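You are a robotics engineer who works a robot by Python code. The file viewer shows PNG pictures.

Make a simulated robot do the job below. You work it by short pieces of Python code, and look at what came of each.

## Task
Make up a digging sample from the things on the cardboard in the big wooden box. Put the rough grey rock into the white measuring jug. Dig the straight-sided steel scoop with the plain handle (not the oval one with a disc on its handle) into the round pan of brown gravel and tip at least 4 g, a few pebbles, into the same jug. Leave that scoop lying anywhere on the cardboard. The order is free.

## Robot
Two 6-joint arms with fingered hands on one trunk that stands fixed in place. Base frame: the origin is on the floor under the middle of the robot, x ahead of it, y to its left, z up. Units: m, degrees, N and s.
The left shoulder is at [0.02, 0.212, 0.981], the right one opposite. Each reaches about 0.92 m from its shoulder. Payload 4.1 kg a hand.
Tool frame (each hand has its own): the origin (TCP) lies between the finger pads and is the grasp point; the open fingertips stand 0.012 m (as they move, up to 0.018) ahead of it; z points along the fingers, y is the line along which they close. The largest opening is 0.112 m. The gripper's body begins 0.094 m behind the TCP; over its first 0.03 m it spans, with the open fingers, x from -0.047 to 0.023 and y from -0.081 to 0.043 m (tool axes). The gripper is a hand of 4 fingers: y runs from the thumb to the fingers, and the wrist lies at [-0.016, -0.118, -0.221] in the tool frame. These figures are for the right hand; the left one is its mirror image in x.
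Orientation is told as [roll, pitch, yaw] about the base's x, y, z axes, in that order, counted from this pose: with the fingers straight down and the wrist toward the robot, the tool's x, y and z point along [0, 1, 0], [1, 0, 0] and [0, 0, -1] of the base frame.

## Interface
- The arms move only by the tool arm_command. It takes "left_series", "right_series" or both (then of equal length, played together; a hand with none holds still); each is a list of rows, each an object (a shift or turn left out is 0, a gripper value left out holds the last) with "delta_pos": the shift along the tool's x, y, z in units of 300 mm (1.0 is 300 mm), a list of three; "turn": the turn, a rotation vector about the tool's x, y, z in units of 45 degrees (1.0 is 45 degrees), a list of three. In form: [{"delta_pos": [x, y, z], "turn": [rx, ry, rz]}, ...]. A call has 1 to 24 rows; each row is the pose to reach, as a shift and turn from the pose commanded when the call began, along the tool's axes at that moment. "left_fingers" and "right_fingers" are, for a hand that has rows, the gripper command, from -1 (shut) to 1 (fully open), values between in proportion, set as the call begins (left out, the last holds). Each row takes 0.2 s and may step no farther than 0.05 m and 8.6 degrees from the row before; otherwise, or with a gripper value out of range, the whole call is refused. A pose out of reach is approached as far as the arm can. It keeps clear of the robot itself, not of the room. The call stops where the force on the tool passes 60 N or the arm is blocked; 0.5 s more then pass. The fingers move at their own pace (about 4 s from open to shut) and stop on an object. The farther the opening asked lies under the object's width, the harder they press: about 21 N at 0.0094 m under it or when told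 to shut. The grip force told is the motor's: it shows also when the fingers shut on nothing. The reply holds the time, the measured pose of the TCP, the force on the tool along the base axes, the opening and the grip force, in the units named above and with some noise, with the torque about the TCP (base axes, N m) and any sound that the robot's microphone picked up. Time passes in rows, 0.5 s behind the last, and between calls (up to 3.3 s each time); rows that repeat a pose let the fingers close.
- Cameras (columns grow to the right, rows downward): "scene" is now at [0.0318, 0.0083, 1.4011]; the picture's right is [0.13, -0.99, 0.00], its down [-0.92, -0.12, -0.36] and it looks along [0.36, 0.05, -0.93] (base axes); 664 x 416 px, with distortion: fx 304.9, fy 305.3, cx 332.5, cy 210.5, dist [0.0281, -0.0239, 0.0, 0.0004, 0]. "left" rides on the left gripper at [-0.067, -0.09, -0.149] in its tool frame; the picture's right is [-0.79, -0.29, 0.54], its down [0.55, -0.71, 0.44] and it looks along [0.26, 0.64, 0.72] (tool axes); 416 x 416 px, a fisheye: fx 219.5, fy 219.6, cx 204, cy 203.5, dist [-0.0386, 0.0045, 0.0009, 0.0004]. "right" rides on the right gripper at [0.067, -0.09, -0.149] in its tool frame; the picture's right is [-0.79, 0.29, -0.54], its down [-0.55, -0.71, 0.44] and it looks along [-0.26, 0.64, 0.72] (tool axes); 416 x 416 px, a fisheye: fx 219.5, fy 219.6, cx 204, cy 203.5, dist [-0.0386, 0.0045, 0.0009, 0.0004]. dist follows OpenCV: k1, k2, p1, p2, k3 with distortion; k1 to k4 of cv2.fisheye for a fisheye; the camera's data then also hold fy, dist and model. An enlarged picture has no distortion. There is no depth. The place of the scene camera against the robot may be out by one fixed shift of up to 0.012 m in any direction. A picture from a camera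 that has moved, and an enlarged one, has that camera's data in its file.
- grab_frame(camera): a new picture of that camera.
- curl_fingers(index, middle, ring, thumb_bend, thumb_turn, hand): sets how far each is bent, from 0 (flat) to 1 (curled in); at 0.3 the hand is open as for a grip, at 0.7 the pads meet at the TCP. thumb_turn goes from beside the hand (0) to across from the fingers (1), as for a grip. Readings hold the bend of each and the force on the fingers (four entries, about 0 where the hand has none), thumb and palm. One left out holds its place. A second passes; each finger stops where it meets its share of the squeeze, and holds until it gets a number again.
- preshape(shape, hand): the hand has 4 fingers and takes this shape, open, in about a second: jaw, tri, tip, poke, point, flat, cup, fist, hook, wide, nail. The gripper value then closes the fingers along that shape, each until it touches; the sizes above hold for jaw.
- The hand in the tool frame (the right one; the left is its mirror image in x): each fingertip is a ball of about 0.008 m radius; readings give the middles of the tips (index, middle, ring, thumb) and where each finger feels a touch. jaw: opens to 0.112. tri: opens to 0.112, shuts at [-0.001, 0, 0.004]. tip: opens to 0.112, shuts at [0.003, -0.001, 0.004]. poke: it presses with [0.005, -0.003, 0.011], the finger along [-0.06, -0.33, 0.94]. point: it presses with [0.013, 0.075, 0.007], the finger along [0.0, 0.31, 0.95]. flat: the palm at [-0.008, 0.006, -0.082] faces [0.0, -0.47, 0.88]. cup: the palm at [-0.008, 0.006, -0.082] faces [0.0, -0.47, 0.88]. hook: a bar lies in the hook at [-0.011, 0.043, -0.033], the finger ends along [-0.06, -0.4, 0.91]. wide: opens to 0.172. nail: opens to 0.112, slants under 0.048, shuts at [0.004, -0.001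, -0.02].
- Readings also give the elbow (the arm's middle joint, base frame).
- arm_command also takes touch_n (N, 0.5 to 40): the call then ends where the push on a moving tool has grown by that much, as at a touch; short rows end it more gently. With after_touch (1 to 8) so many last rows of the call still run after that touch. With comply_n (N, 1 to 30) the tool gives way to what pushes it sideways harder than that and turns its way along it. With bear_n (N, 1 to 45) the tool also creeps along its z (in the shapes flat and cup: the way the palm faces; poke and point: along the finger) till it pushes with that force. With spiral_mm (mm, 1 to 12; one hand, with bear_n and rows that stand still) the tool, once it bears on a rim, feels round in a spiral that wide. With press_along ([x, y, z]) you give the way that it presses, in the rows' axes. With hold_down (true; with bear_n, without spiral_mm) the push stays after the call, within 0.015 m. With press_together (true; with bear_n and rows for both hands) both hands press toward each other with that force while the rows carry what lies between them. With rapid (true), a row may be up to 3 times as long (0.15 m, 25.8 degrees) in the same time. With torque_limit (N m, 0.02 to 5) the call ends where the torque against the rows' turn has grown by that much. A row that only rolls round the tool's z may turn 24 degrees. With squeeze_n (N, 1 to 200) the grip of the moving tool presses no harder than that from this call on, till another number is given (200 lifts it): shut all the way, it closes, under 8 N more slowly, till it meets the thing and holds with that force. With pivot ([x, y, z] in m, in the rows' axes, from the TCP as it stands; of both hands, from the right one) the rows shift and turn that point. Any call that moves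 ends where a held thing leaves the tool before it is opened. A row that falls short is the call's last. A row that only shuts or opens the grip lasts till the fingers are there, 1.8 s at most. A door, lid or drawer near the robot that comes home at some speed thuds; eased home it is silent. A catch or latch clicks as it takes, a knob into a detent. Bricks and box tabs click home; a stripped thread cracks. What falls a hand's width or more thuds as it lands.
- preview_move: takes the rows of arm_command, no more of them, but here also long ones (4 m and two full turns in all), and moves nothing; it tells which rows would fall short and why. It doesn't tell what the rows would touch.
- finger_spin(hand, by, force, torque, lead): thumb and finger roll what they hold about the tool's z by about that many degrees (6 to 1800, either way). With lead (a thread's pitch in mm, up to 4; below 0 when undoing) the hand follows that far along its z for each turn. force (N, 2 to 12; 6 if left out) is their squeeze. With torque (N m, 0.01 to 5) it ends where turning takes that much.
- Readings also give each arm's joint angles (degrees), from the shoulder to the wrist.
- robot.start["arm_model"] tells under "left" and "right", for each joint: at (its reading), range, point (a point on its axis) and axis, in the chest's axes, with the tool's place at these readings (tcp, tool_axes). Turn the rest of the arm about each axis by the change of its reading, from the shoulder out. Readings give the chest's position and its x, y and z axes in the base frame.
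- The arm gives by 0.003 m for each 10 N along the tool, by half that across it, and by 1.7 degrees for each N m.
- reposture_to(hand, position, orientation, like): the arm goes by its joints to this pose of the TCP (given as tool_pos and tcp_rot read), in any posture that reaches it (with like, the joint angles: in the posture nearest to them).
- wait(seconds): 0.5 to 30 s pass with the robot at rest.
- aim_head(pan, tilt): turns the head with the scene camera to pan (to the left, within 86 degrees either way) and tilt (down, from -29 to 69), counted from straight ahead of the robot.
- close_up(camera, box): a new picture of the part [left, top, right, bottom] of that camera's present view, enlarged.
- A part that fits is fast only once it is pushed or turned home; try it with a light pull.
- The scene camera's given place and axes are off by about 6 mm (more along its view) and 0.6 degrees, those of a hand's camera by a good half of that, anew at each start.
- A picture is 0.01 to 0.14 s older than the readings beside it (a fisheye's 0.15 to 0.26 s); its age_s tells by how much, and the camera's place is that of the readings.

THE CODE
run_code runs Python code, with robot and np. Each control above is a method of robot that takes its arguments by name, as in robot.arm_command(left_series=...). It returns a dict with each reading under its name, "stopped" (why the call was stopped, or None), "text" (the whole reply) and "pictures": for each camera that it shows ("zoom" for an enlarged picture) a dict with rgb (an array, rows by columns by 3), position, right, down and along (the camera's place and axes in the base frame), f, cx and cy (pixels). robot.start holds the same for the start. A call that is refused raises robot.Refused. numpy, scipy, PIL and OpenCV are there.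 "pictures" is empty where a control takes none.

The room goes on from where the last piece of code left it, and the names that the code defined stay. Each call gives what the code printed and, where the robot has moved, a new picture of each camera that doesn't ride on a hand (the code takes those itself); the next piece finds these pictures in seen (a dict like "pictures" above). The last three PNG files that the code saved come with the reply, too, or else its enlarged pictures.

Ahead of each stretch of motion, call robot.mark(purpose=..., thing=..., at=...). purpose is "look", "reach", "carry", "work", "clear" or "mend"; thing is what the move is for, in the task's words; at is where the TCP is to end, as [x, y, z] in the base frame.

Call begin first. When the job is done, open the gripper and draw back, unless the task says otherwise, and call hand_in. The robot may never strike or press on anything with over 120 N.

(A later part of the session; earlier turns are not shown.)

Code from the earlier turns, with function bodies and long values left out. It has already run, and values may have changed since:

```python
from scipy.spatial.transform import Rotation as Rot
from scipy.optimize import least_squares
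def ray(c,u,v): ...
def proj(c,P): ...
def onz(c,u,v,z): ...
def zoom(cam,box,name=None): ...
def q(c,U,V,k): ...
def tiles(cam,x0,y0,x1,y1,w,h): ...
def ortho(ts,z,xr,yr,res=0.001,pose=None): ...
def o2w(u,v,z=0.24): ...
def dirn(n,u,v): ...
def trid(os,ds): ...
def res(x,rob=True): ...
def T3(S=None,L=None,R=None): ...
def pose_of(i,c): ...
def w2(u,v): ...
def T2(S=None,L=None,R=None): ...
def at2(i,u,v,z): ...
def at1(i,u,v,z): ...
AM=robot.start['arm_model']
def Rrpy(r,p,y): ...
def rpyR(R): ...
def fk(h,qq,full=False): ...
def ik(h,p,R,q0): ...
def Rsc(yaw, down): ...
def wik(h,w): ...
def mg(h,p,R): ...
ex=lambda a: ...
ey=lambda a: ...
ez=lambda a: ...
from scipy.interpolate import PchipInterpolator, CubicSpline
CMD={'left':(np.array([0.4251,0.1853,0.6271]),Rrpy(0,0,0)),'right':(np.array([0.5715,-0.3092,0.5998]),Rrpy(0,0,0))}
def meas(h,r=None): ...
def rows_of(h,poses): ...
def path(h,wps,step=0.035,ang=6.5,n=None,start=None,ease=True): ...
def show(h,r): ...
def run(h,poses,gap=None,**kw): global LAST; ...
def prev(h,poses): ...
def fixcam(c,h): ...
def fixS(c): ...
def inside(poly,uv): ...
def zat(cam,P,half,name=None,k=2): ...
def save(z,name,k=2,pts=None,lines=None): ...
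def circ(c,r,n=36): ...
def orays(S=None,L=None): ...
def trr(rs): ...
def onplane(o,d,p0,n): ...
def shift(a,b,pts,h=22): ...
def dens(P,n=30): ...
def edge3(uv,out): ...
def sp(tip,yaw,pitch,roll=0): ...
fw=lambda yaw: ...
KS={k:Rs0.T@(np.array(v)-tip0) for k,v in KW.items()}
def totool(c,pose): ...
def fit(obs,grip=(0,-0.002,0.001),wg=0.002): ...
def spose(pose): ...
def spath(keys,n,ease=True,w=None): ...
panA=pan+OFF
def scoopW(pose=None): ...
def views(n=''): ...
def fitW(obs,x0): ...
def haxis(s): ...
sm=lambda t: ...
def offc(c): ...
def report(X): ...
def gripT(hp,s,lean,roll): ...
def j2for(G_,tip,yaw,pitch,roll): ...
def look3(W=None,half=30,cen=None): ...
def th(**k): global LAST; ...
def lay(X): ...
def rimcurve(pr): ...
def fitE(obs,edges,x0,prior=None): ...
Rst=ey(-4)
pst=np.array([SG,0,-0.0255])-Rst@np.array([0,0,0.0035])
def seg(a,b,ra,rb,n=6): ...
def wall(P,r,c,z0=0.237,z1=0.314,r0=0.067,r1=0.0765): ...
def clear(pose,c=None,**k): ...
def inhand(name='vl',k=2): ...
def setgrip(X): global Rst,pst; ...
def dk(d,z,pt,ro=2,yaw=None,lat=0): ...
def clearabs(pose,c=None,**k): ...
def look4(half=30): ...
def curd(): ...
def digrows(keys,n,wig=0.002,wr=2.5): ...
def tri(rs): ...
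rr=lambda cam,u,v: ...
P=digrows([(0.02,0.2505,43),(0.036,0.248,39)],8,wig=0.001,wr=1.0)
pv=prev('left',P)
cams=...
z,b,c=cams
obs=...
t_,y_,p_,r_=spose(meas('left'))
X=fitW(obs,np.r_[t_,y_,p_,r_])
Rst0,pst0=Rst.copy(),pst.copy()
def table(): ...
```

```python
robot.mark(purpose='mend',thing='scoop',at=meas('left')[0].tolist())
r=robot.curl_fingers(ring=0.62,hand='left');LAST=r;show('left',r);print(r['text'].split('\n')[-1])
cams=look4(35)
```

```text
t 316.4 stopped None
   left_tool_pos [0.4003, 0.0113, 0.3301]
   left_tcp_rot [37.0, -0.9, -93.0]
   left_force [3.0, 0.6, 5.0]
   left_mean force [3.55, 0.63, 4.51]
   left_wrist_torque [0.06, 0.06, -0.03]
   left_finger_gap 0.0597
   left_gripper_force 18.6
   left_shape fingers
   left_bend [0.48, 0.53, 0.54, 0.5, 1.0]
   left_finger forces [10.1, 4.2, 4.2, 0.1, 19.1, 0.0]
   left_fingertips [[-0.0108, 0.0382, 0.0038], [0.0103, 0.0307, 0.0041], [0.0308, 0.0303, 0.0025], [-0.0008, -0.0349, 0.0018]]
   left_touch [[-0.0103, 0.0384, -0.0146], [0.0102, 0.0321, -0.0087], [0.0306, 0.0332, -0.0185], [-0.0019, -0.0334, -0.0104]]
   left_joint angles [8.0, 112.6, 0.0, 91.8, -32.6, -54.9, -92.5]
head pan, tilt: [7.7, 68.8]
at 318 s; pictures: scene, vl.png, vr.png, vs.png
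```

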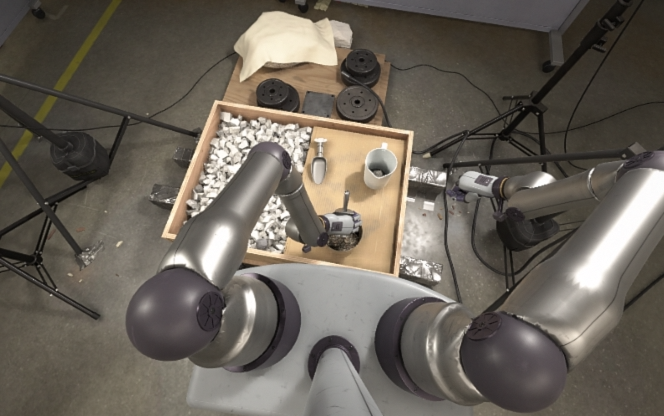

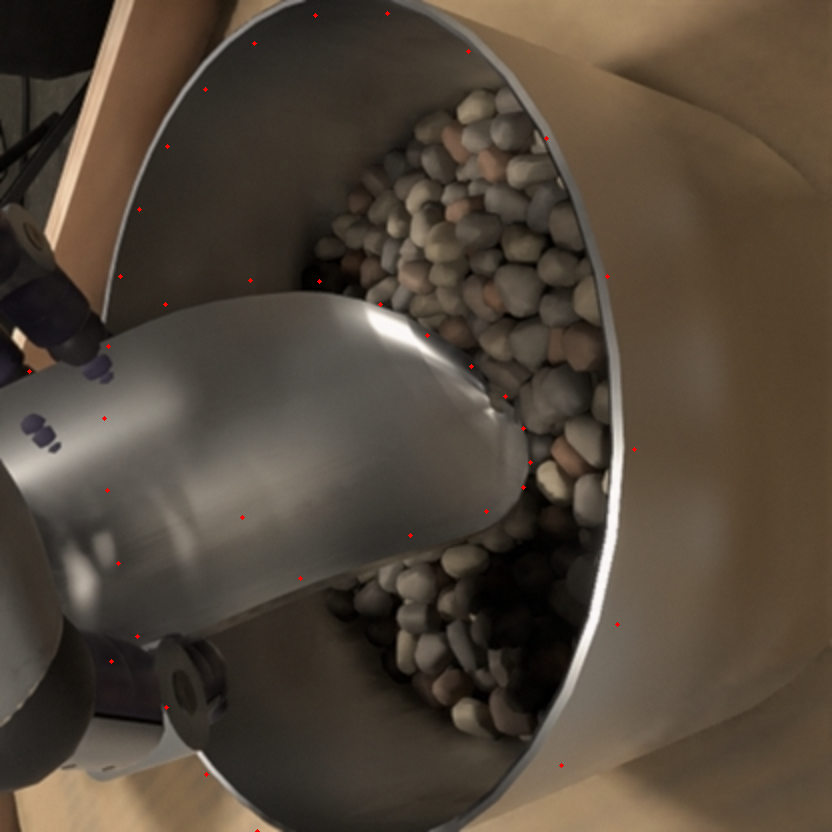

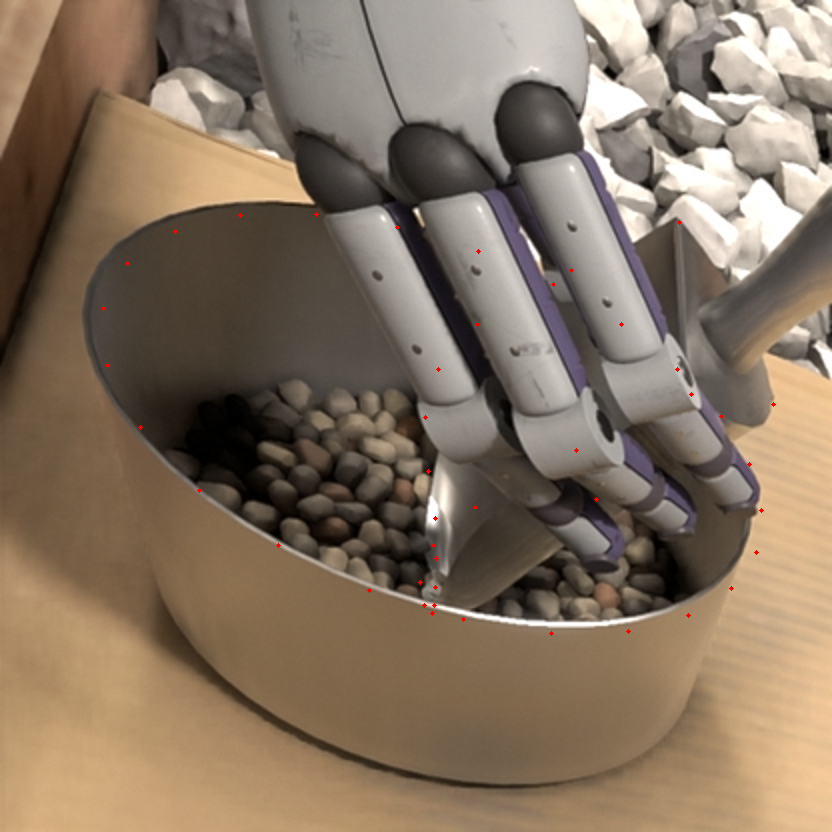

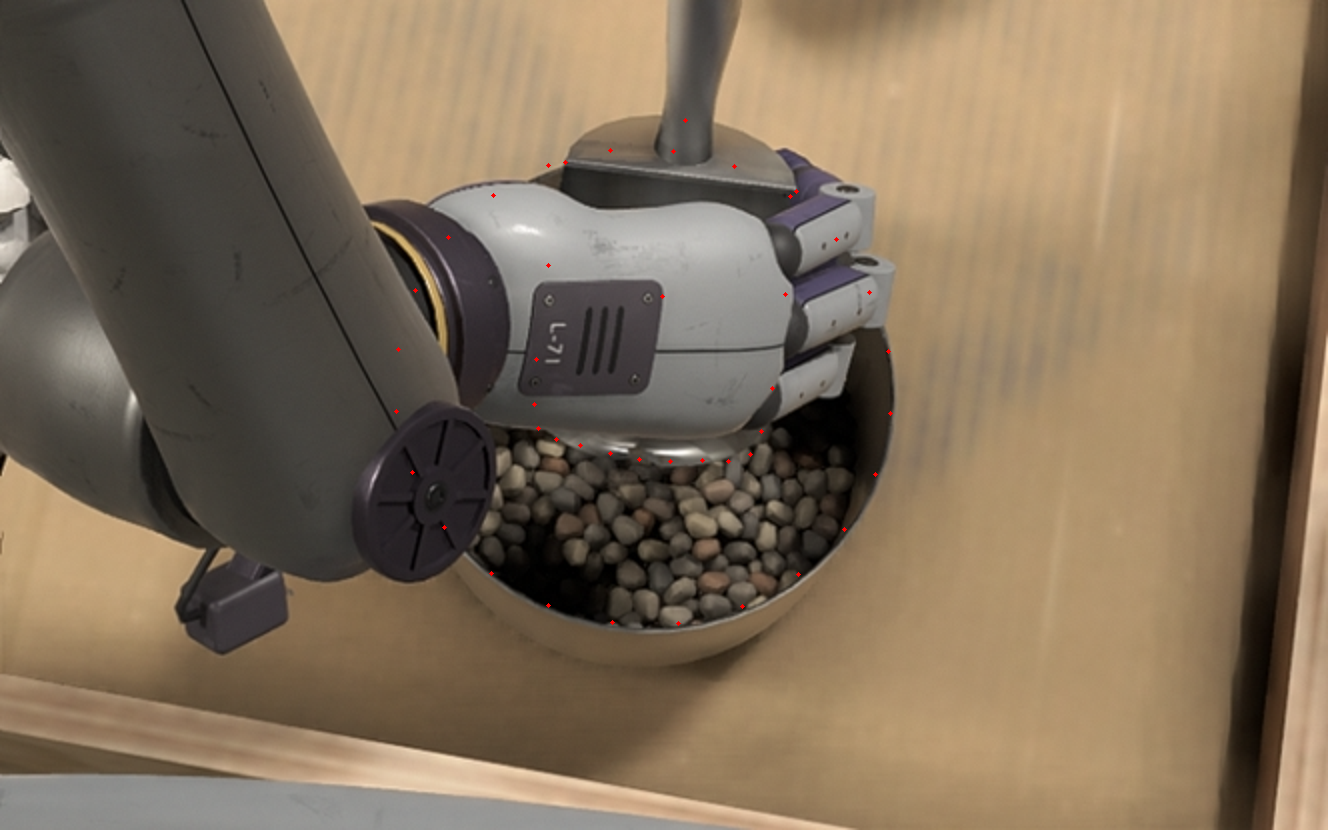

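```python
p,R=meas('left');CMD['left']=(p+[-0.0008,0,-0.0012],R);print(spose(CMD['left']),curd())
YD=-91
def saw(keys,n,wig,lat0=None):
    t,y,pt,ro=spose(CMD['left']);lat=(t-panA)@Rrpy(0,0,YD)[:,1] if lat0 is None else lat0
    K=np.array([curd()]+keys);s=np.r_[0,np.cumsum(np.linalg.norm(np.diff(K*[1,1,0.0008],axis=0),axis=1))];f=PchipInterpolator(s,K)
    return [sp(*dk(k[0],k[1],k[2],ro=1,lat=lat+wig*(1 if i%2 else -1)*(i<n-1))) for i,k in enumerate(f(np.arange(1,n+1)/n*s[-1]))]
P=saw([(0.013,0.251,50.5),(0.024,0.251,48)],9,0.003,lat0=0.003)
print([tuple(int(1000*x) for x in clear(p)) for p in P]);pv=prev('left',P);print(pv[:80])
if pv.startswith('every'):
    robot.mark(purpose='work',thing='scoop in the pan of brown gravel',at=P[-1][0].tolist())
    r=run('left',P,touch_n=8);print(curd())
    cams=look4(35)
```

```text
(array([0.3565, 0.0127, 0.2492]), np.float64(-90.65213280391544), np.float64(52.15131734222242), np.float64(1.8560330643245682)) (np.float64(0.007963357838669026), np.float64(0.24922580956938148), np.float64(52.15131734222242))
[(27, 16), (27, 18), (29, 17), (28, 19), (30, 18), (28, 19), (31, 20), (27, 20), (28, 22)]
every row is in reach
left fingertips at the last pose, as now bent (base frame)
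t 323.9 stopped None
   left_tool_pos [0.3885, 0.0109, 0.3296]
   left_tcp_rot [33.0, -1.4, -94.2]
   left_force [3.4, 0.2, 5.1]
   left_wrist_torque [-0.02, 0.03, 0.03]
   left_finger_gap 0.0571
   left_gripper_force 14.6
   left_shape fingers
   left_bend [0.46, 0.54, 0.56, 0.51, 1.0]
   left_finger forces [9.8, 3.3, 1.9, 0.0, 15.3, 0.0]
   left_fingertips [[-0.0094, 0.0421, 0.0041], [0.0103, 0.0307, 0.0041], [0.0313, 0.0284, 0.003], [-0.0002, -0.0294, 0.0018]]
   left_touch [[-0.0114, 0.0398, -0.0146], [0.0091, 0.0352, -0.0146], [0.0309, 0.0351, -0.028], [-0.002, -0.0283, -0.0075]]
   left_joint angles [8.3, 111.5, 0.0, 92.8, -34.2, -51.1, -89.9]
   left joints allow a turn about the tool's z of [50.0, -20.0]
  | left joints allow a turn about the tool's z of: [50.0, -20.0]
(np.float64(0.024), np.float64(0.251), np.float64(48.000000000000014))
at 325 s; pictures: scene, vl.png, vr.png, vs.png
```

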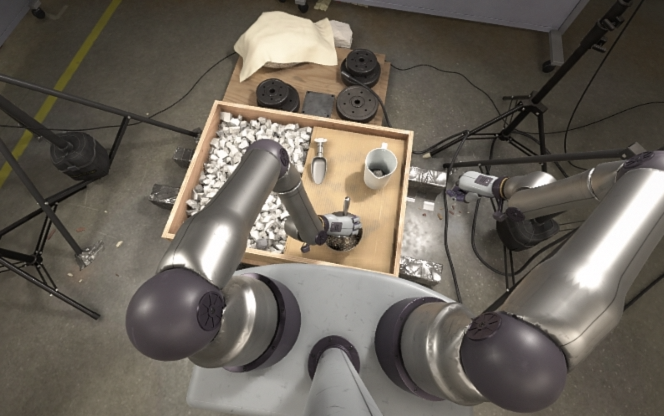

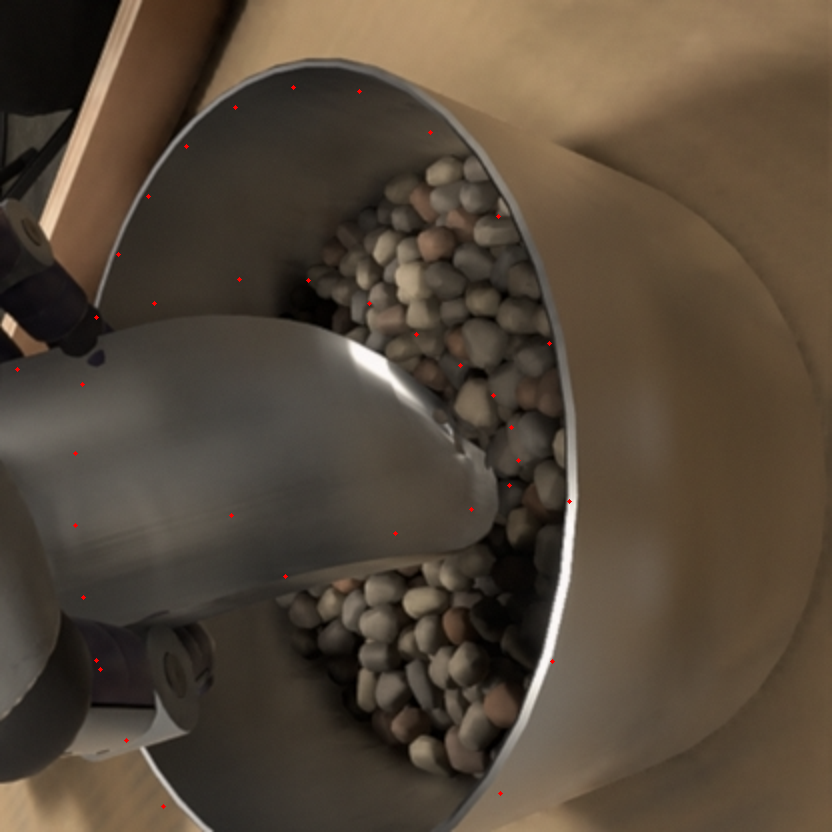

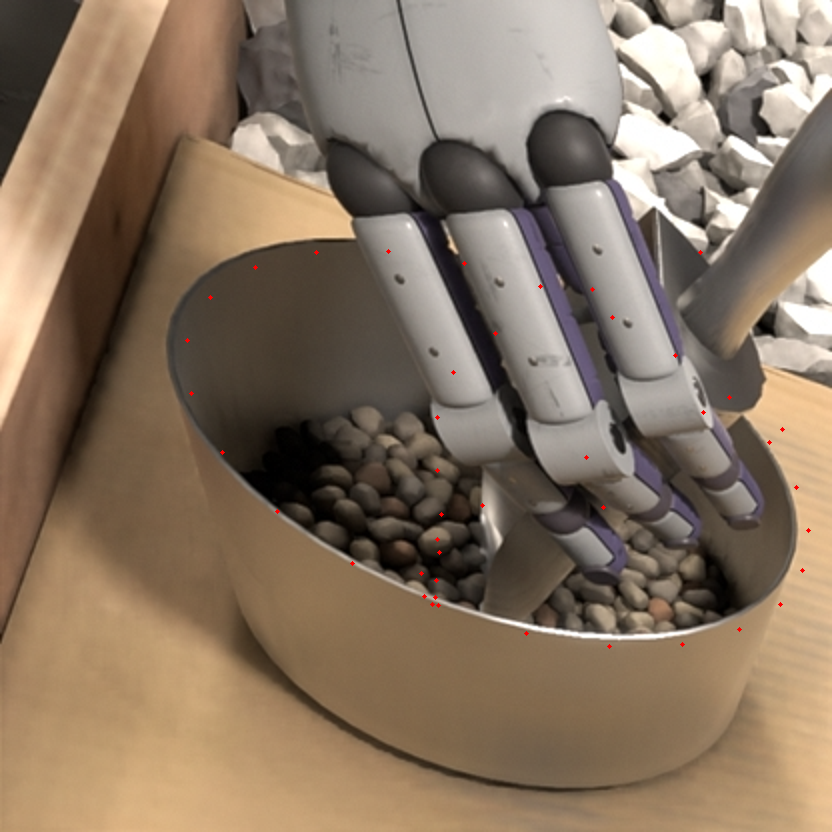

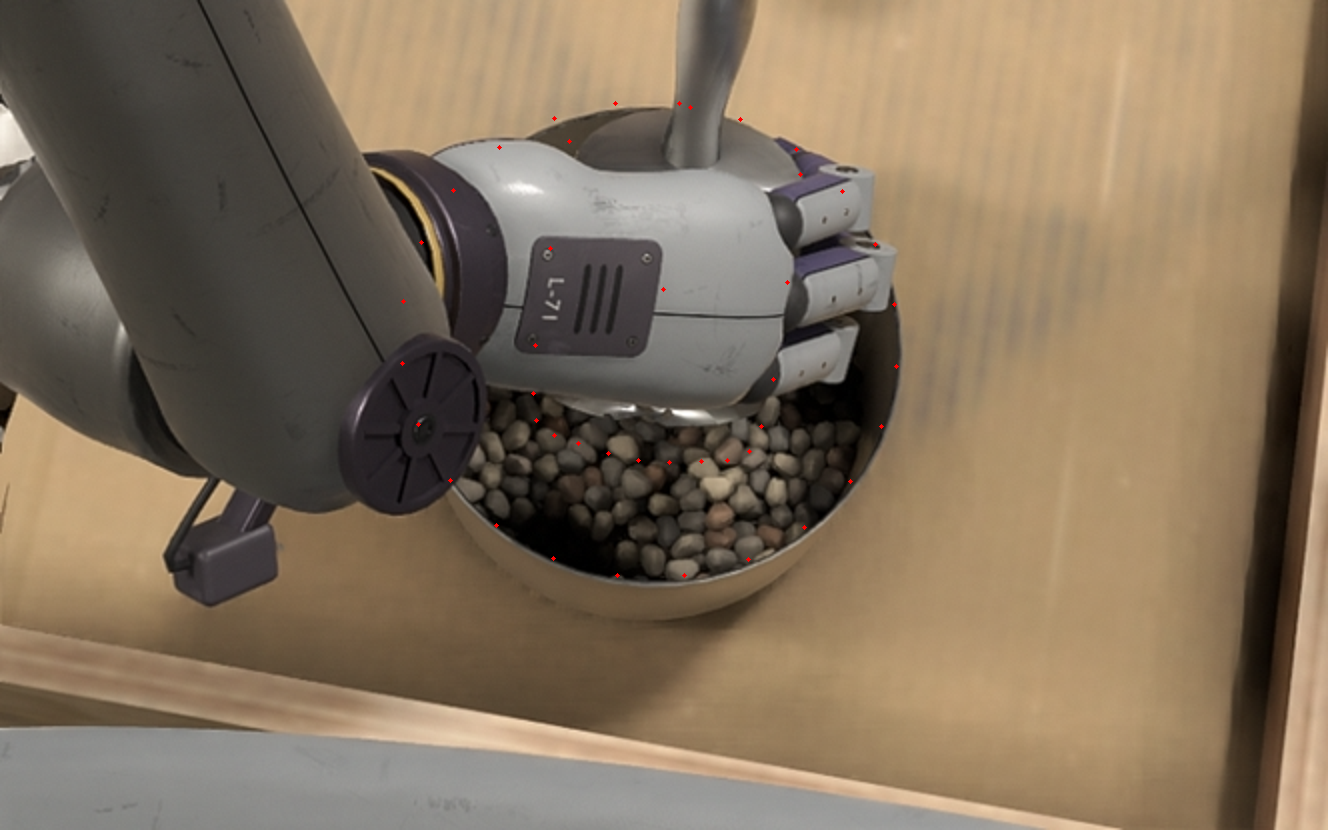

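```python
z4,b4,c4=cams
print(tri([rr(z4,458,437),rr(c4,660,415)]))
tip=np.array([0.354,0.012,0.254])
b=offc(zat('right',tip+[0.01,0,0.01],16));save(b,'vr',2,None)
c=offc(zat('scene',tip+[-0.02,0,0],12));save(c,'vs',2,None)
z=fixcam(zoom('left',[220,185,300,265]),'left');save(z,'vl',2,None)
print(AM['left']['range'])
```

```text
(array([0.3585, 0.0077, 0.2451]), [0.0002, 0.0002])
[[-129.0, 129.0], [-84.0, 118.0], [0.0, 0.0], [2.0, 147.0], [-164.0, 164.0], [-115.0, 115.0], [-172.0, 172.0]]
at 330 s; pictures: vr.png, vs.png, vl.png
```

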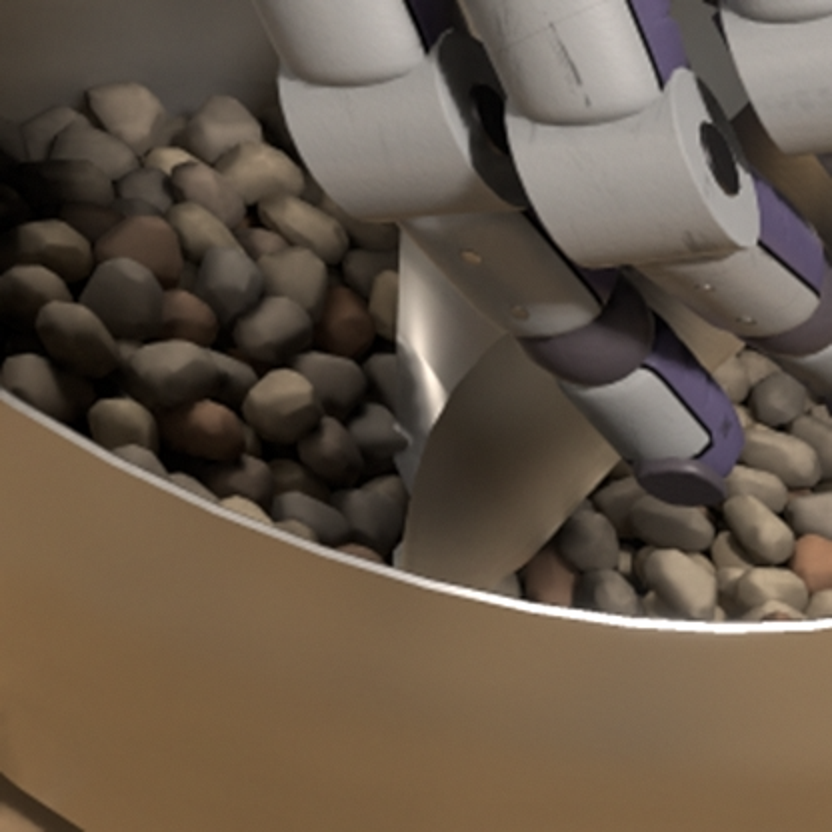

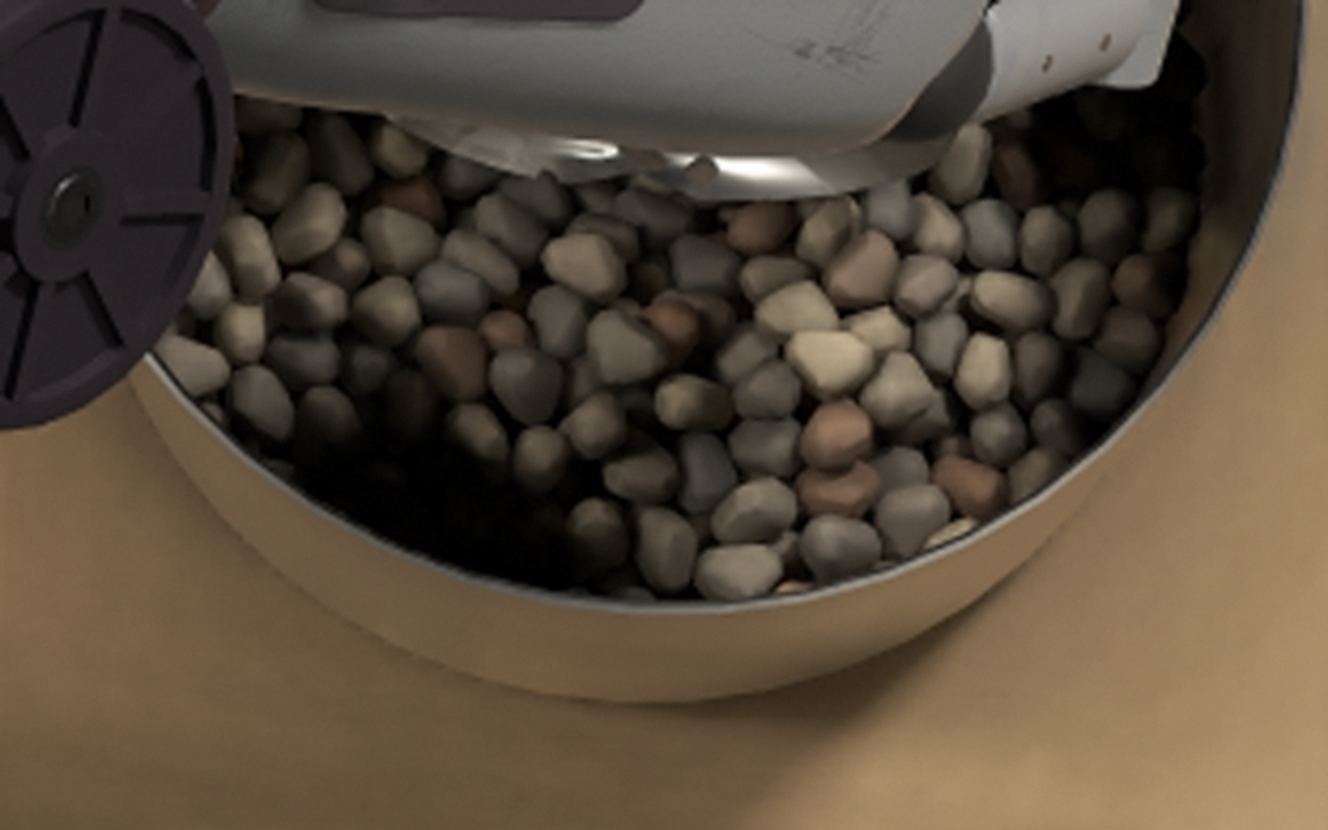

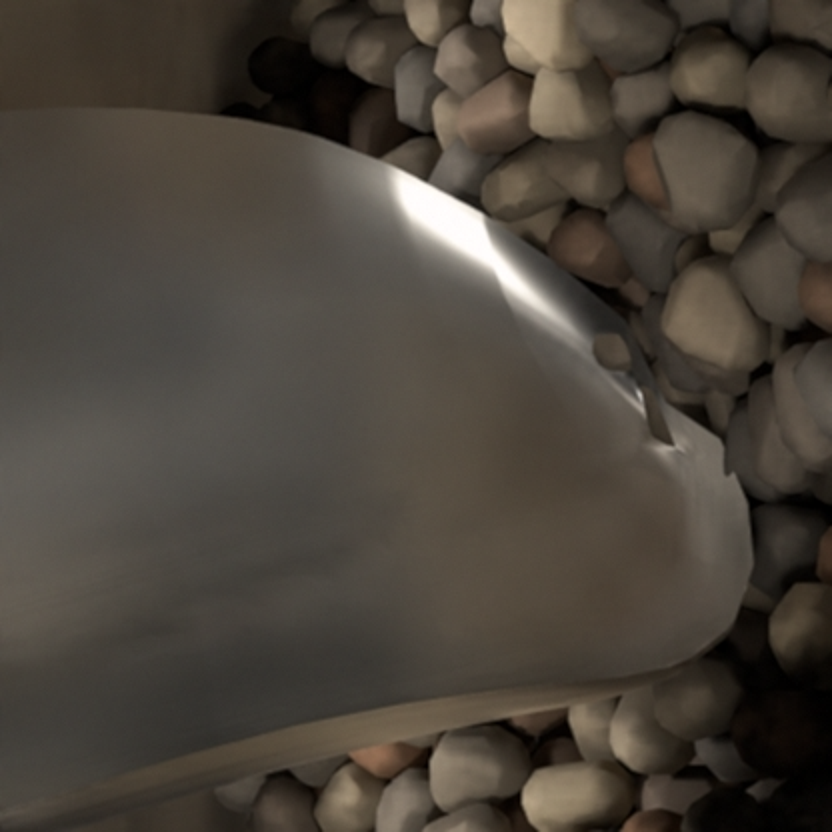

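```python
for n,(l,r_,s) in {'poke':((611,352),None,(700,171)),'poke2':((662,428),None,(642,160)),'notch':((728,470),(405,440),(545,174)),'cream':((714,315),(282,404),(585,264)),'brown':((590,247),(360,560),(758,226)),'grey':((703,170),None,(626,345)),'blue':((645,240),(312,517),(703,266)),'pink':((495,112),None,(861,268)),'cr2':((570,105),None,(797,310))}.items():
    print(n,tri([rr(z,*l),rr(c,*s)]+([rr(b,*r_)] if r_ else [])))
edges=[rr(z,*e) for e in [(20,108),(200,113),(320,137),(430,185),(540,252),(620,318),(720,435),(752,550),(725,635),(640,677),(450,693),(250,740),(50,812)]]
edges+=[rr(c,*e) for e in [(400,125),(480,165),(740,200),(850,192),(920,172)]]+[rr(b,*e) for e in [(398,230),(396,350),(497,338),(450,395),(420,460),(405,540)]]
obs=[('BL',rr(b4,657,208),.001)]
t_,y_,p_,r_=spose(meas('left'))
X=fitE(obs,edges,np.r_[0.356,0.01,0.247,y_,62,r_]);report(X)
```

```text
poke (array([0.3556, 0.0051, 0.252 ]), [0.0008, 0.0008])
poke2 (array([0.3575, 0.0128, 0.2491]), [0.0002, 0.0002])
notch (array([0.3518, 0.0248, 0.2558]), [0.0013, 0.0005, 0.0009])
cream (array([0.3387, 0.0182, 0.2629]), [0.0011, 0.0007, 0.0004])
brown (array([ 0.348 , -0.0018,  0.2569]), [0.0015, 0.0012, 0.0009])
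grey (array([0.3277, 0.0117, 0.2677]), [0.0009, 0.0009])
blue (array([0.3422, 0.0038, 0.2575]), [0.0012, 0.0005, 0.0008])
pink (array([ 0.3429, -0.0163,  0.262 ]), [0.0009, 0.0009])
cr2 (array([ 0.3364, -0.009 ,  0.2619]), [0.001, 0.001])
[  0.3543   0.0197   0.2487 -97.2633  58.4719  11.6809] rms 1.0706239983564572 2.2490631320151078
BL [0.3918 0.0429 0.3807] tool [ 0.0291 -0.0309 -0.043 ]
BR [ 0.3952 -0.0266  0.3738] tool [ 0.0315  0.038  -0.0312]
tip [0.3543 0.0197 0.2487] tool [-0.0731 -0.0083  0.0488]
grip [0.4167 0.0078 0.3944] tool [ 0.059   0.0026 -0.0389]
ball [0.4402 0.0044 0.4403] tool [ 0.1039  0.0054 -0.0644]
dent [0.3545 0.0195 0.2509] tool [-0.0718 -0.008   0.047 ]
[[ 0.9017  0.0299  0.4314]
 [ 0.0488  0.9842 -0.17  ]
 [-0.4297  0.1743  0.886 ]]
at 330 s; pictures: none, as the robot has not moved
```

```python
p,R=CMD['left'];pm,Rm=meas('left');print(p-pm)
pvT=np.array([-0.005,0.003,-0.011]);T=np.array([0.357,0.012,0.249]);Pv=p+R@pvT
P=[];n=8
for i in range(1,n+1):
    s=i/n;s=s*s*(3-2*s)*.5+.5*s
    v=Rot.from_rotvec([0,np.radians(15.5*s),0]).apply(Pv-T);v*=1+0.0005*s/np.linalg.norm(v)
    Ri=Rot.from_rotvec([0,np.radians(-5*s),0]).as_matrix()@R
    P.append((T+v-Ri@pvT,Ri))
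print(P[-1][0],np.degrees(np.arctan2(*(Pv-T)[[2,0]])),P[-1][1][:,0])
print([int(1000*clear(p)[1]) for p in P]);pv=prev('left',P);print(pv[:80])
if pv.startswith('every') and min(clear(p)[1] for p in P)>0.002:
    robot.mark(purpose='mend',thing='scoop',at=P[-1][0].tolist())
    r=run('left',P,touch_n=7)
    Rst,pst=Rst0.copy(),pst0.copy()
    cams=look4(35)
```

```text
[ 0.0006 -0.0005 -0.0022]
[0.4118 0.0104 0.3198] 75.61849898707713 [ 0.7885 -0.0418  0.6137]
[21, 19, 17, 14, 11, 9, 7, 5]
every row is in reach
left fingertips at the last pose, as now bent (base frame)
t 335.3 stopped None
   left_tool_pos [0.412, 0.012, 0.3218]
   left_tcp_rot [37.6, -1.0, -94.2]
   left_force [-0.4, 1.2, 3.7]
   left_wrist_torque [0.06, 0.19, -0.03]
   left_finger_gap 0.0515
   left_gripper_force 14.6
   left_shape fingers
   left_bend [0.46, 0.55, 0.56, 0.54, 1.0]
   left_finger forces [9.4, 1.2, 4.3, 0.1, 14.5, 0.0]
   left_fingertips [[-0.0094, 0.0421, 0.0041], [0.0111, 0.0286, 0.0027], [0.0313, 0.0284, 0.003], [-0.0018, -0.0244, 0.0027]]
   left_touch [[-0.0122, 0.0416, -0.0238], [0.0089, 0.0362, -0.0199], [0.0332, 0.0368, -0.031], [-0.0019, -0.0306, -0.0298]]
   left_joint angles [9.4, 113.8, 0.0, 87.8, -35.8, -52.1, -91.5]
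   left joints allow a turn about the tool's z of [50.0, -10.0]
  | left joints allow a turn about the tool's z of: [50.0, -10.0]
at 337 s; pictures: scene, vl.png, vr.png, vs.png
```

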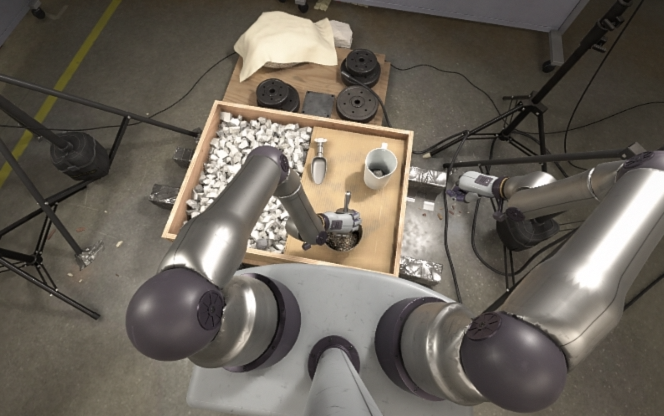

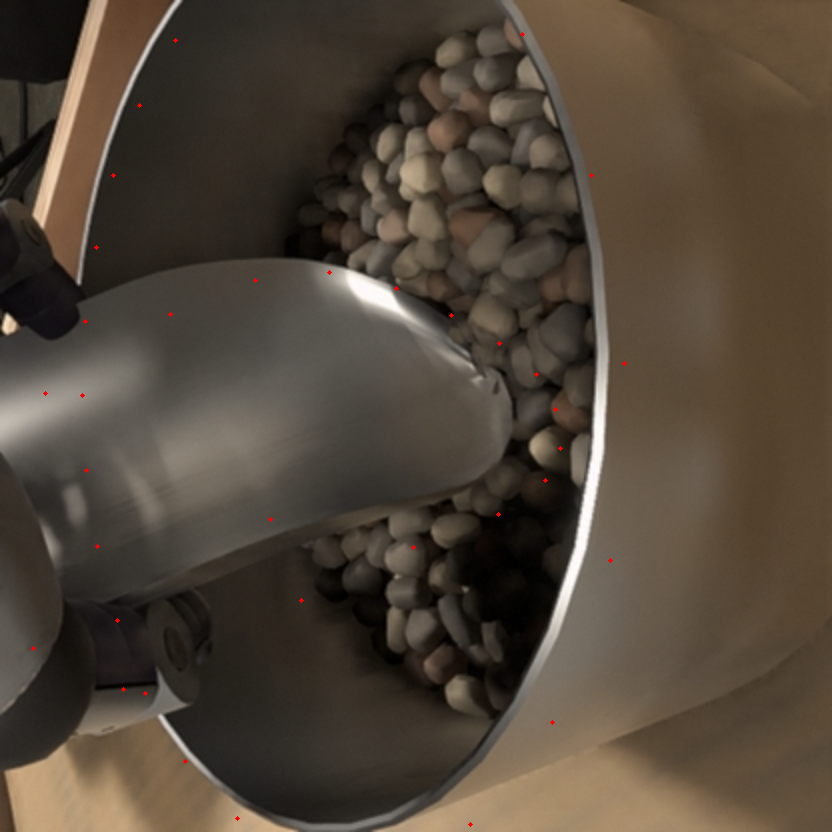

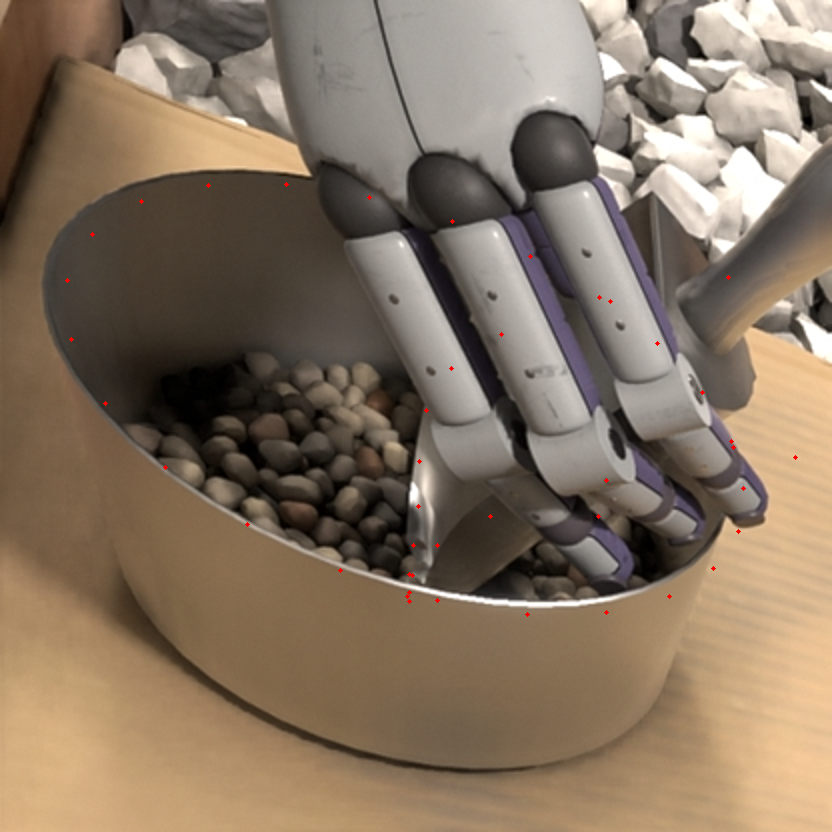

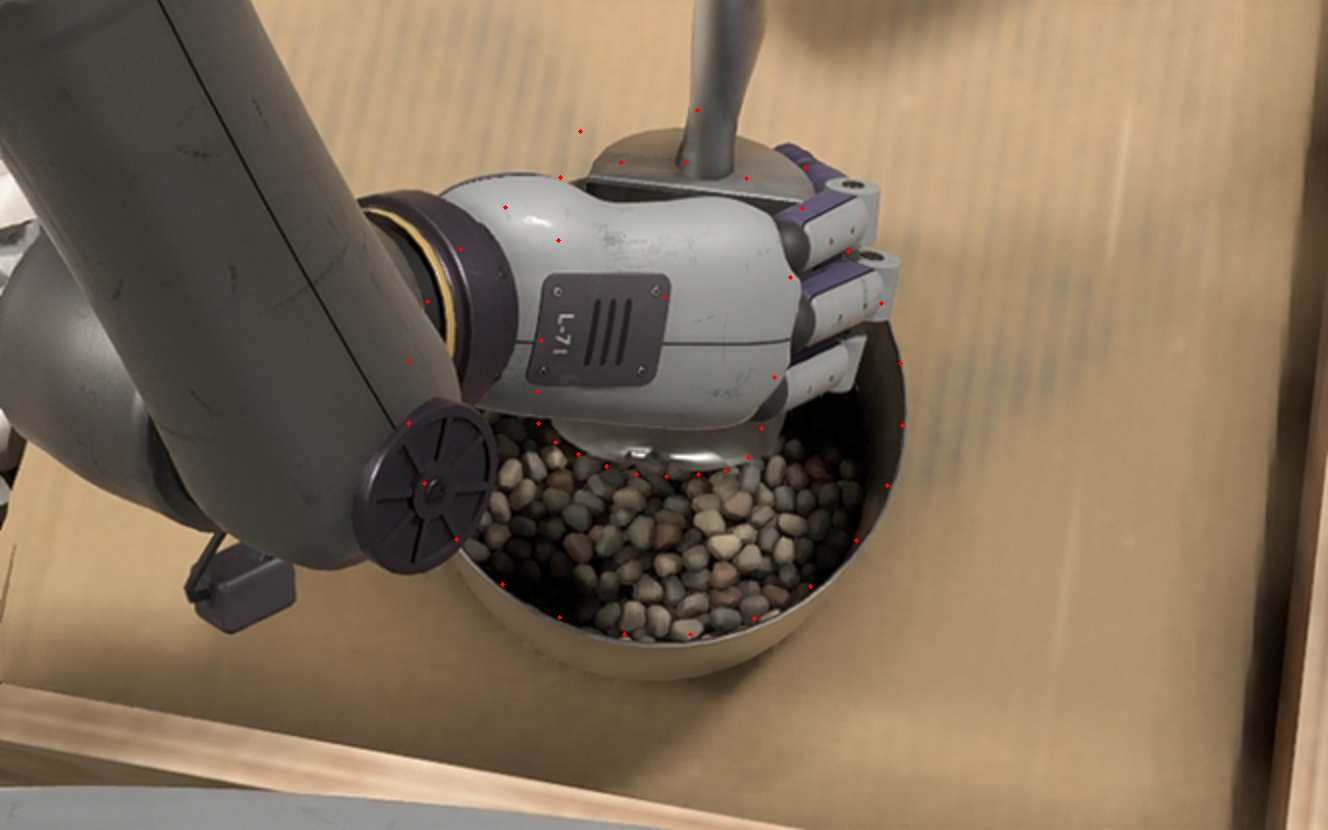

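```python
z,b,c=cams
edges=[rr(z,*e) for e in [(90,295),(170,268),(250,257),(340,266),(400,287),(455,320),(503,375),(513,420),(495,467),(430,495),(330,519),(230,556),(140,592)]]
edges+=[rr(c,*e) for e in [(555,425),(590,450),(690,470),(740,465),(775,445)]]+[rr(b,*e) for e in [(420,420),(408,500),(485,490),(450,535),(430,575)]]
obs=[('BL',rr(b,657,190),.001),('BL',rr(c,586,174),.001),('dent',rr(z,480,368),.0015),('dent',rr(c,650,461),.0015)]
t_,y_,p_,r_=spose(meas('left'))
X=fitE(obs,edges,np.r_[0.356,0.01,0.25,y_,50,r_]);report(X);setgrip(X)
# pan centre from the rim in the scene picture
rim=[rr(c,*e) for e in [(905,420),(893,490),(860,548),(810,593),(745,629),(670,643),(600,637),(540,612),(490,572)]]
pts=np.array([o+d*(0.316-o[2])/d[2] for o,d in rim]);s=least_squares(lambda x:np.hypot(*(pts[:,:2]-x[:2]).T)-0.0775,panA[:2]);print('pan',s.x,panA,s.fun.round(4))
table()
W=scoopW();save(z,'vl',2,W);save(b,'vr',2,W);save(c,'vs',2,W)
```

```text
[  0.3606   0.013    0.2483 -91.9182  53.1644   4.8218] rms 1.014043601897849 2.419849655305353
BL [0.4109 0.0436 0.3744] tool [ 0.0297 -0.0305 -0.0442]
BR [ 0.4135 -0.0262  0.3714] tool [ 0.0332  0.0388 -0.0362]
tip [0.3606 0.013  0.2483] tool [-0.0855  0.0015  0.027 ]
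grip [0.4369 0.0092 0.3878] tool [ 0.0601  0.0021 -0.037 ]
ball [0.4648 0.0083 0.4312] tool [ 0.1086  0.0017 -0.0544]
dent [0.361  0.0129 0.2505] tool [-0.0839  0.0016  0.0255]
[[ 0.9631  0.0434  0.2655]
 [-0.0099  0.992  -0.1262]
 [-0.2688  0.1189  0.9558]]
pst [ 0.0896 -0.001  -0.0029] Rst [ -7.1256 -15.5394   1.5492]
pan [0.3623 0.0129] [0.3645 0.0145 0.    ] [-0.0007  0.0003  0.0002 -0.0005  0.0001  0.0002  0.0007  0.0001 -0.0011]
0.005 [(48, 19, -1), (44, 12, -6), (40, 4, -10), (36, -1, -14), (32, -13, -18), (28, -27, -40), (24, -37, -44)]
0.015 [(48, 26, 6), (44, 19, 2), (40, 11, -2), (36, 3, -6), (32, -5, -10), (28, -20, -30), (24, -27, -34)]
0.025 [(48, 30, 13), (44, 25, 9), (40, 17, 4), (36, 9, 0), (32, 1, -3), (28, -10, -21), (24, -17, -25)]
0.035 [(48, 24, 18), (44, 25, 14), (40, 24, 7), (36, 15, 0), (32, 6, -7), (28, -2, -12), (24, -7, -17)]
0.045 [(48, 16, 20), (44, 18, 17), (40, 20, 13), (36, 21, 6), (32, 13, 0), (28, 7, -3), (24, 2, -8)]
0.055 [(48, 8, 21), (44, 10, 19), (40, 11, 16), (36, 12, 14), (32, 13, 9), (28, 13, 4), (24, 8, 0)]
at 337 s; pictures: vl.png, vr.png, vs.png
```

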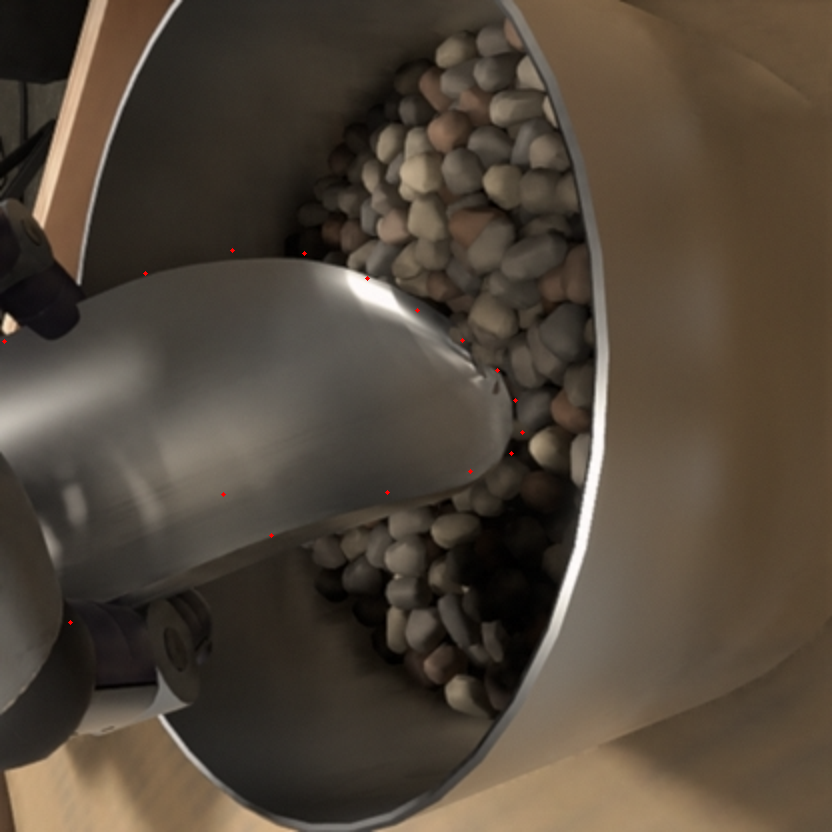

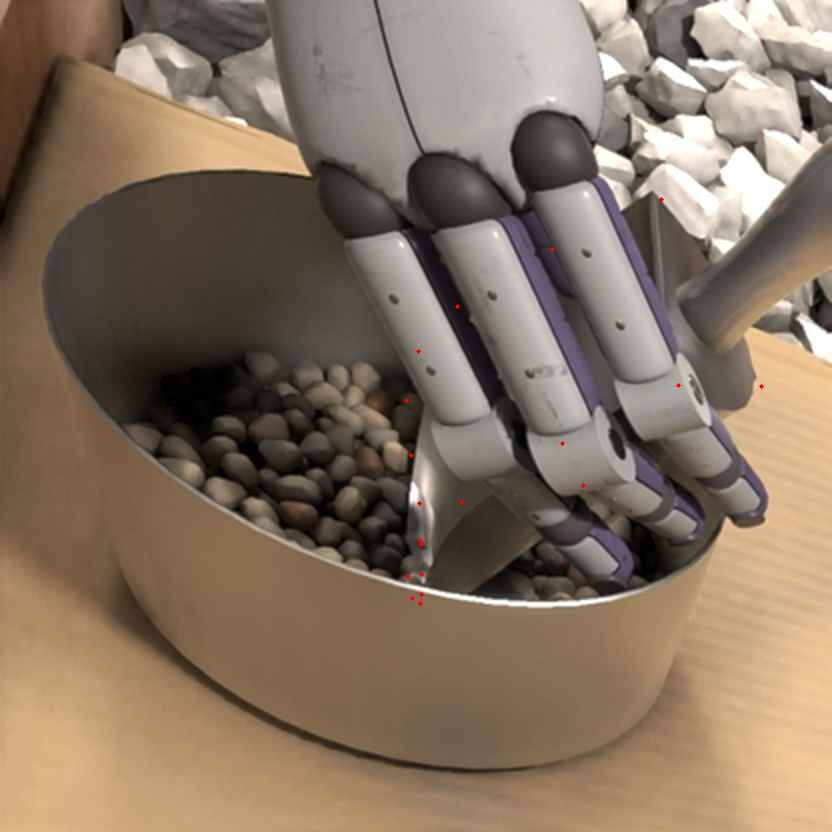

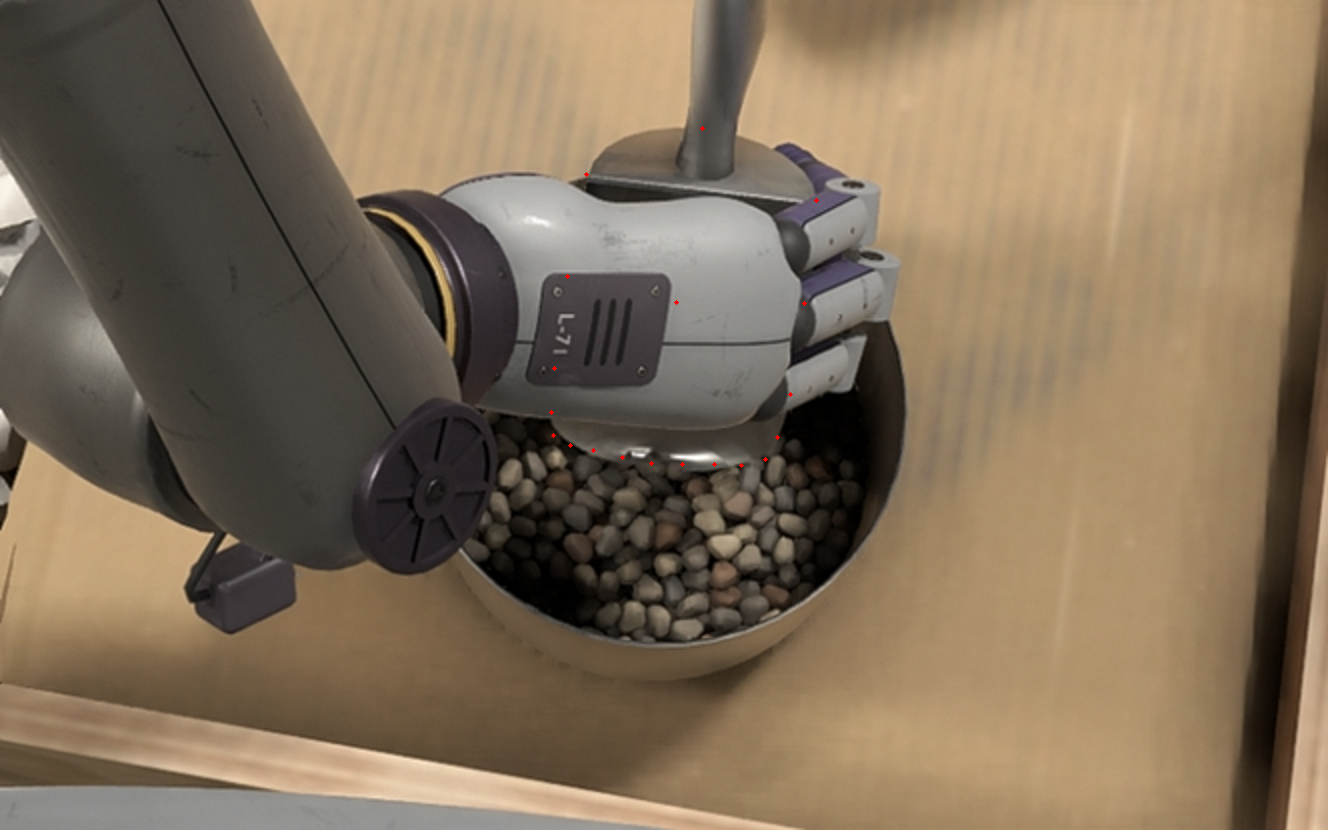

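```python
panA=np.array([0.363,0.0135,0]);YD=-92
def plow(keys,n,ro=4,lat=0):
    K=np.array([curd()]+keys);s=np.r_[0,np.cumsum(np.linalg.norm(np.diff(K*[1,1,0.0008],axis=0),axis=1))];f=PchipInterpolator(s,K)
    return [sp(*dk(k[0],k[1],k[2],ro=ro,lat=lat)) for k in f(np.arange(1,n+1)/n*s[-1])]
print(curd(),spose(CMD['left']))
robot.mark(purpose='work',thing='scoop in the pan of brown gravel',at=sp(*dk(0.035,0.255,42,ro=4))[0].tolist())
P=plow([(0.003,0.255,51)],2);print([tuple(int(1000*x) for x in clear(p)) for p in P])
r=run('left',P)
P=plow([(0.015,0.255,48),(0.025,0.255,44.5),(0.035,0.255,41.5)],10);print([tuple(int(1000*x) for x in clear(p)) for p in P]);pv=prev('left',P);print(pv[:30])
if pv.startswith('every'):
    r=run('left',P,touch_n=3);print(curd())
cams=look4(35)
```

```text
(np.float64(0.0021469076046191603), np.float64(0.2460792561821652), np.float64(53.41832481807793)) (array([0.3608, 0.0109, 0.2461]), np.float64(-91.34619526084532), np.float64(53.41832481807793), np.float64(4.313154391030664))
[(23, 2), (24, 3)]
t 337.8 stopped None
   left_tool_pos [0.4141, 0.0139, 0.3268]
   left_tcp_rot [35.5, -1.4, -95.2]
   left_force [-0.4, 0.2, -1.4]
   left_wrist_torque [0.02, 0.05, -0.02]
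   left_finger_gap 0.0515
   left_gripper_force 14.8
   left_shape fingers
   left_bend [0.46, 0.55, 0.56, 0.54, 1.0]
   left_finger forces [10.6, 0.8, 3.5, 0.0, 14.8, 0.0]
   left_fingertips [[-0.0094, 0.0421, 0.0041], [0.0111, 0.0286, 0.0027], [0.0306, 0.0269, 0.0014], [-0.0032, -0.0248, 0.0008]]
   left_touch [[-0.0115, 0.0428, -0.024], [0.0092, 0.0365, -0.0199], [0.0318, 0.0363, -0.0314], [-0.0028, -0.0309, -0.0296]]
   left_joint angles [9.4, 111.9, 0.0, 88.7, -37.4, -49.4, -89.2]
   left joints allow a turn about the tool's z of [50.0, -20.0]
  | left joints allow a turn about the tool's z of: [50.0, -20.0]
[(25, 4), (27, 5), (27, 6), (28, 8), (28, 9), (28, 10), (28, 11), (29, 12), (28, 12), (27, 12)]
every row is in reach
left fin
resync; off by [0.0111 0.0009 0.007 ]
t 339.9 stopped stopped in row 7 (left hand): the force on the tool changed by as much as was asked; the commanded pose now lies on the row's line, as far along as the tool got
   left_tool_pos [0.4043, 0.0141, 0.3236]
   left_tcp_rot [30.8, -1.7, -95.1]
   left_force [1.3, 0.0, 1.0]
   left_wrist_torque [-0.01, 0.0, 0.05]
   left_finger_gap 0.0522
   left_gripper_force 14.4
   left_shape fingers
   left_bend [0.46, 0.56, 0.56, 0.54, 1.0]
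   left_finger forces [10.9, 0.8, 3.9, 0.1, 14.8, 0.0]
   left_fingertips [[-0.0094, 0.0421, 0.0041], [0.0116, 0.0281, 0.0026], [0.0306, 0.0269, 0.0014], [-0.0022, -0.0251, 0.0009]]
   left_touch [[-0.012, 0.0418, -0.0233], [0.0092, 0.0356, -0.0203], [0.0321, 0.0403, -0.0436], [-0.0029, -0.0314, -0.0301]]
   left_joint angles [9.0, 111.0, 0.0, 89.2, -37.7, -45.6, -85.3]
   left joints allow a turn about the tool's z of [50.0, -30.0]
  | left joints allow a turn about the tool's z of: [50.0, -30.0]
  | stopped in row 7 (left hand): the force on the tool changed by as much as was asked; the commanded pose now lies on the row's line, as far along as the tool got
(np.float64(0.018504191212888096), np.float64(0.2567276935097292), np.float64(46.34249032369499))
at 341 s; pictures: scene, vl.png, vr.png, vs.png
```

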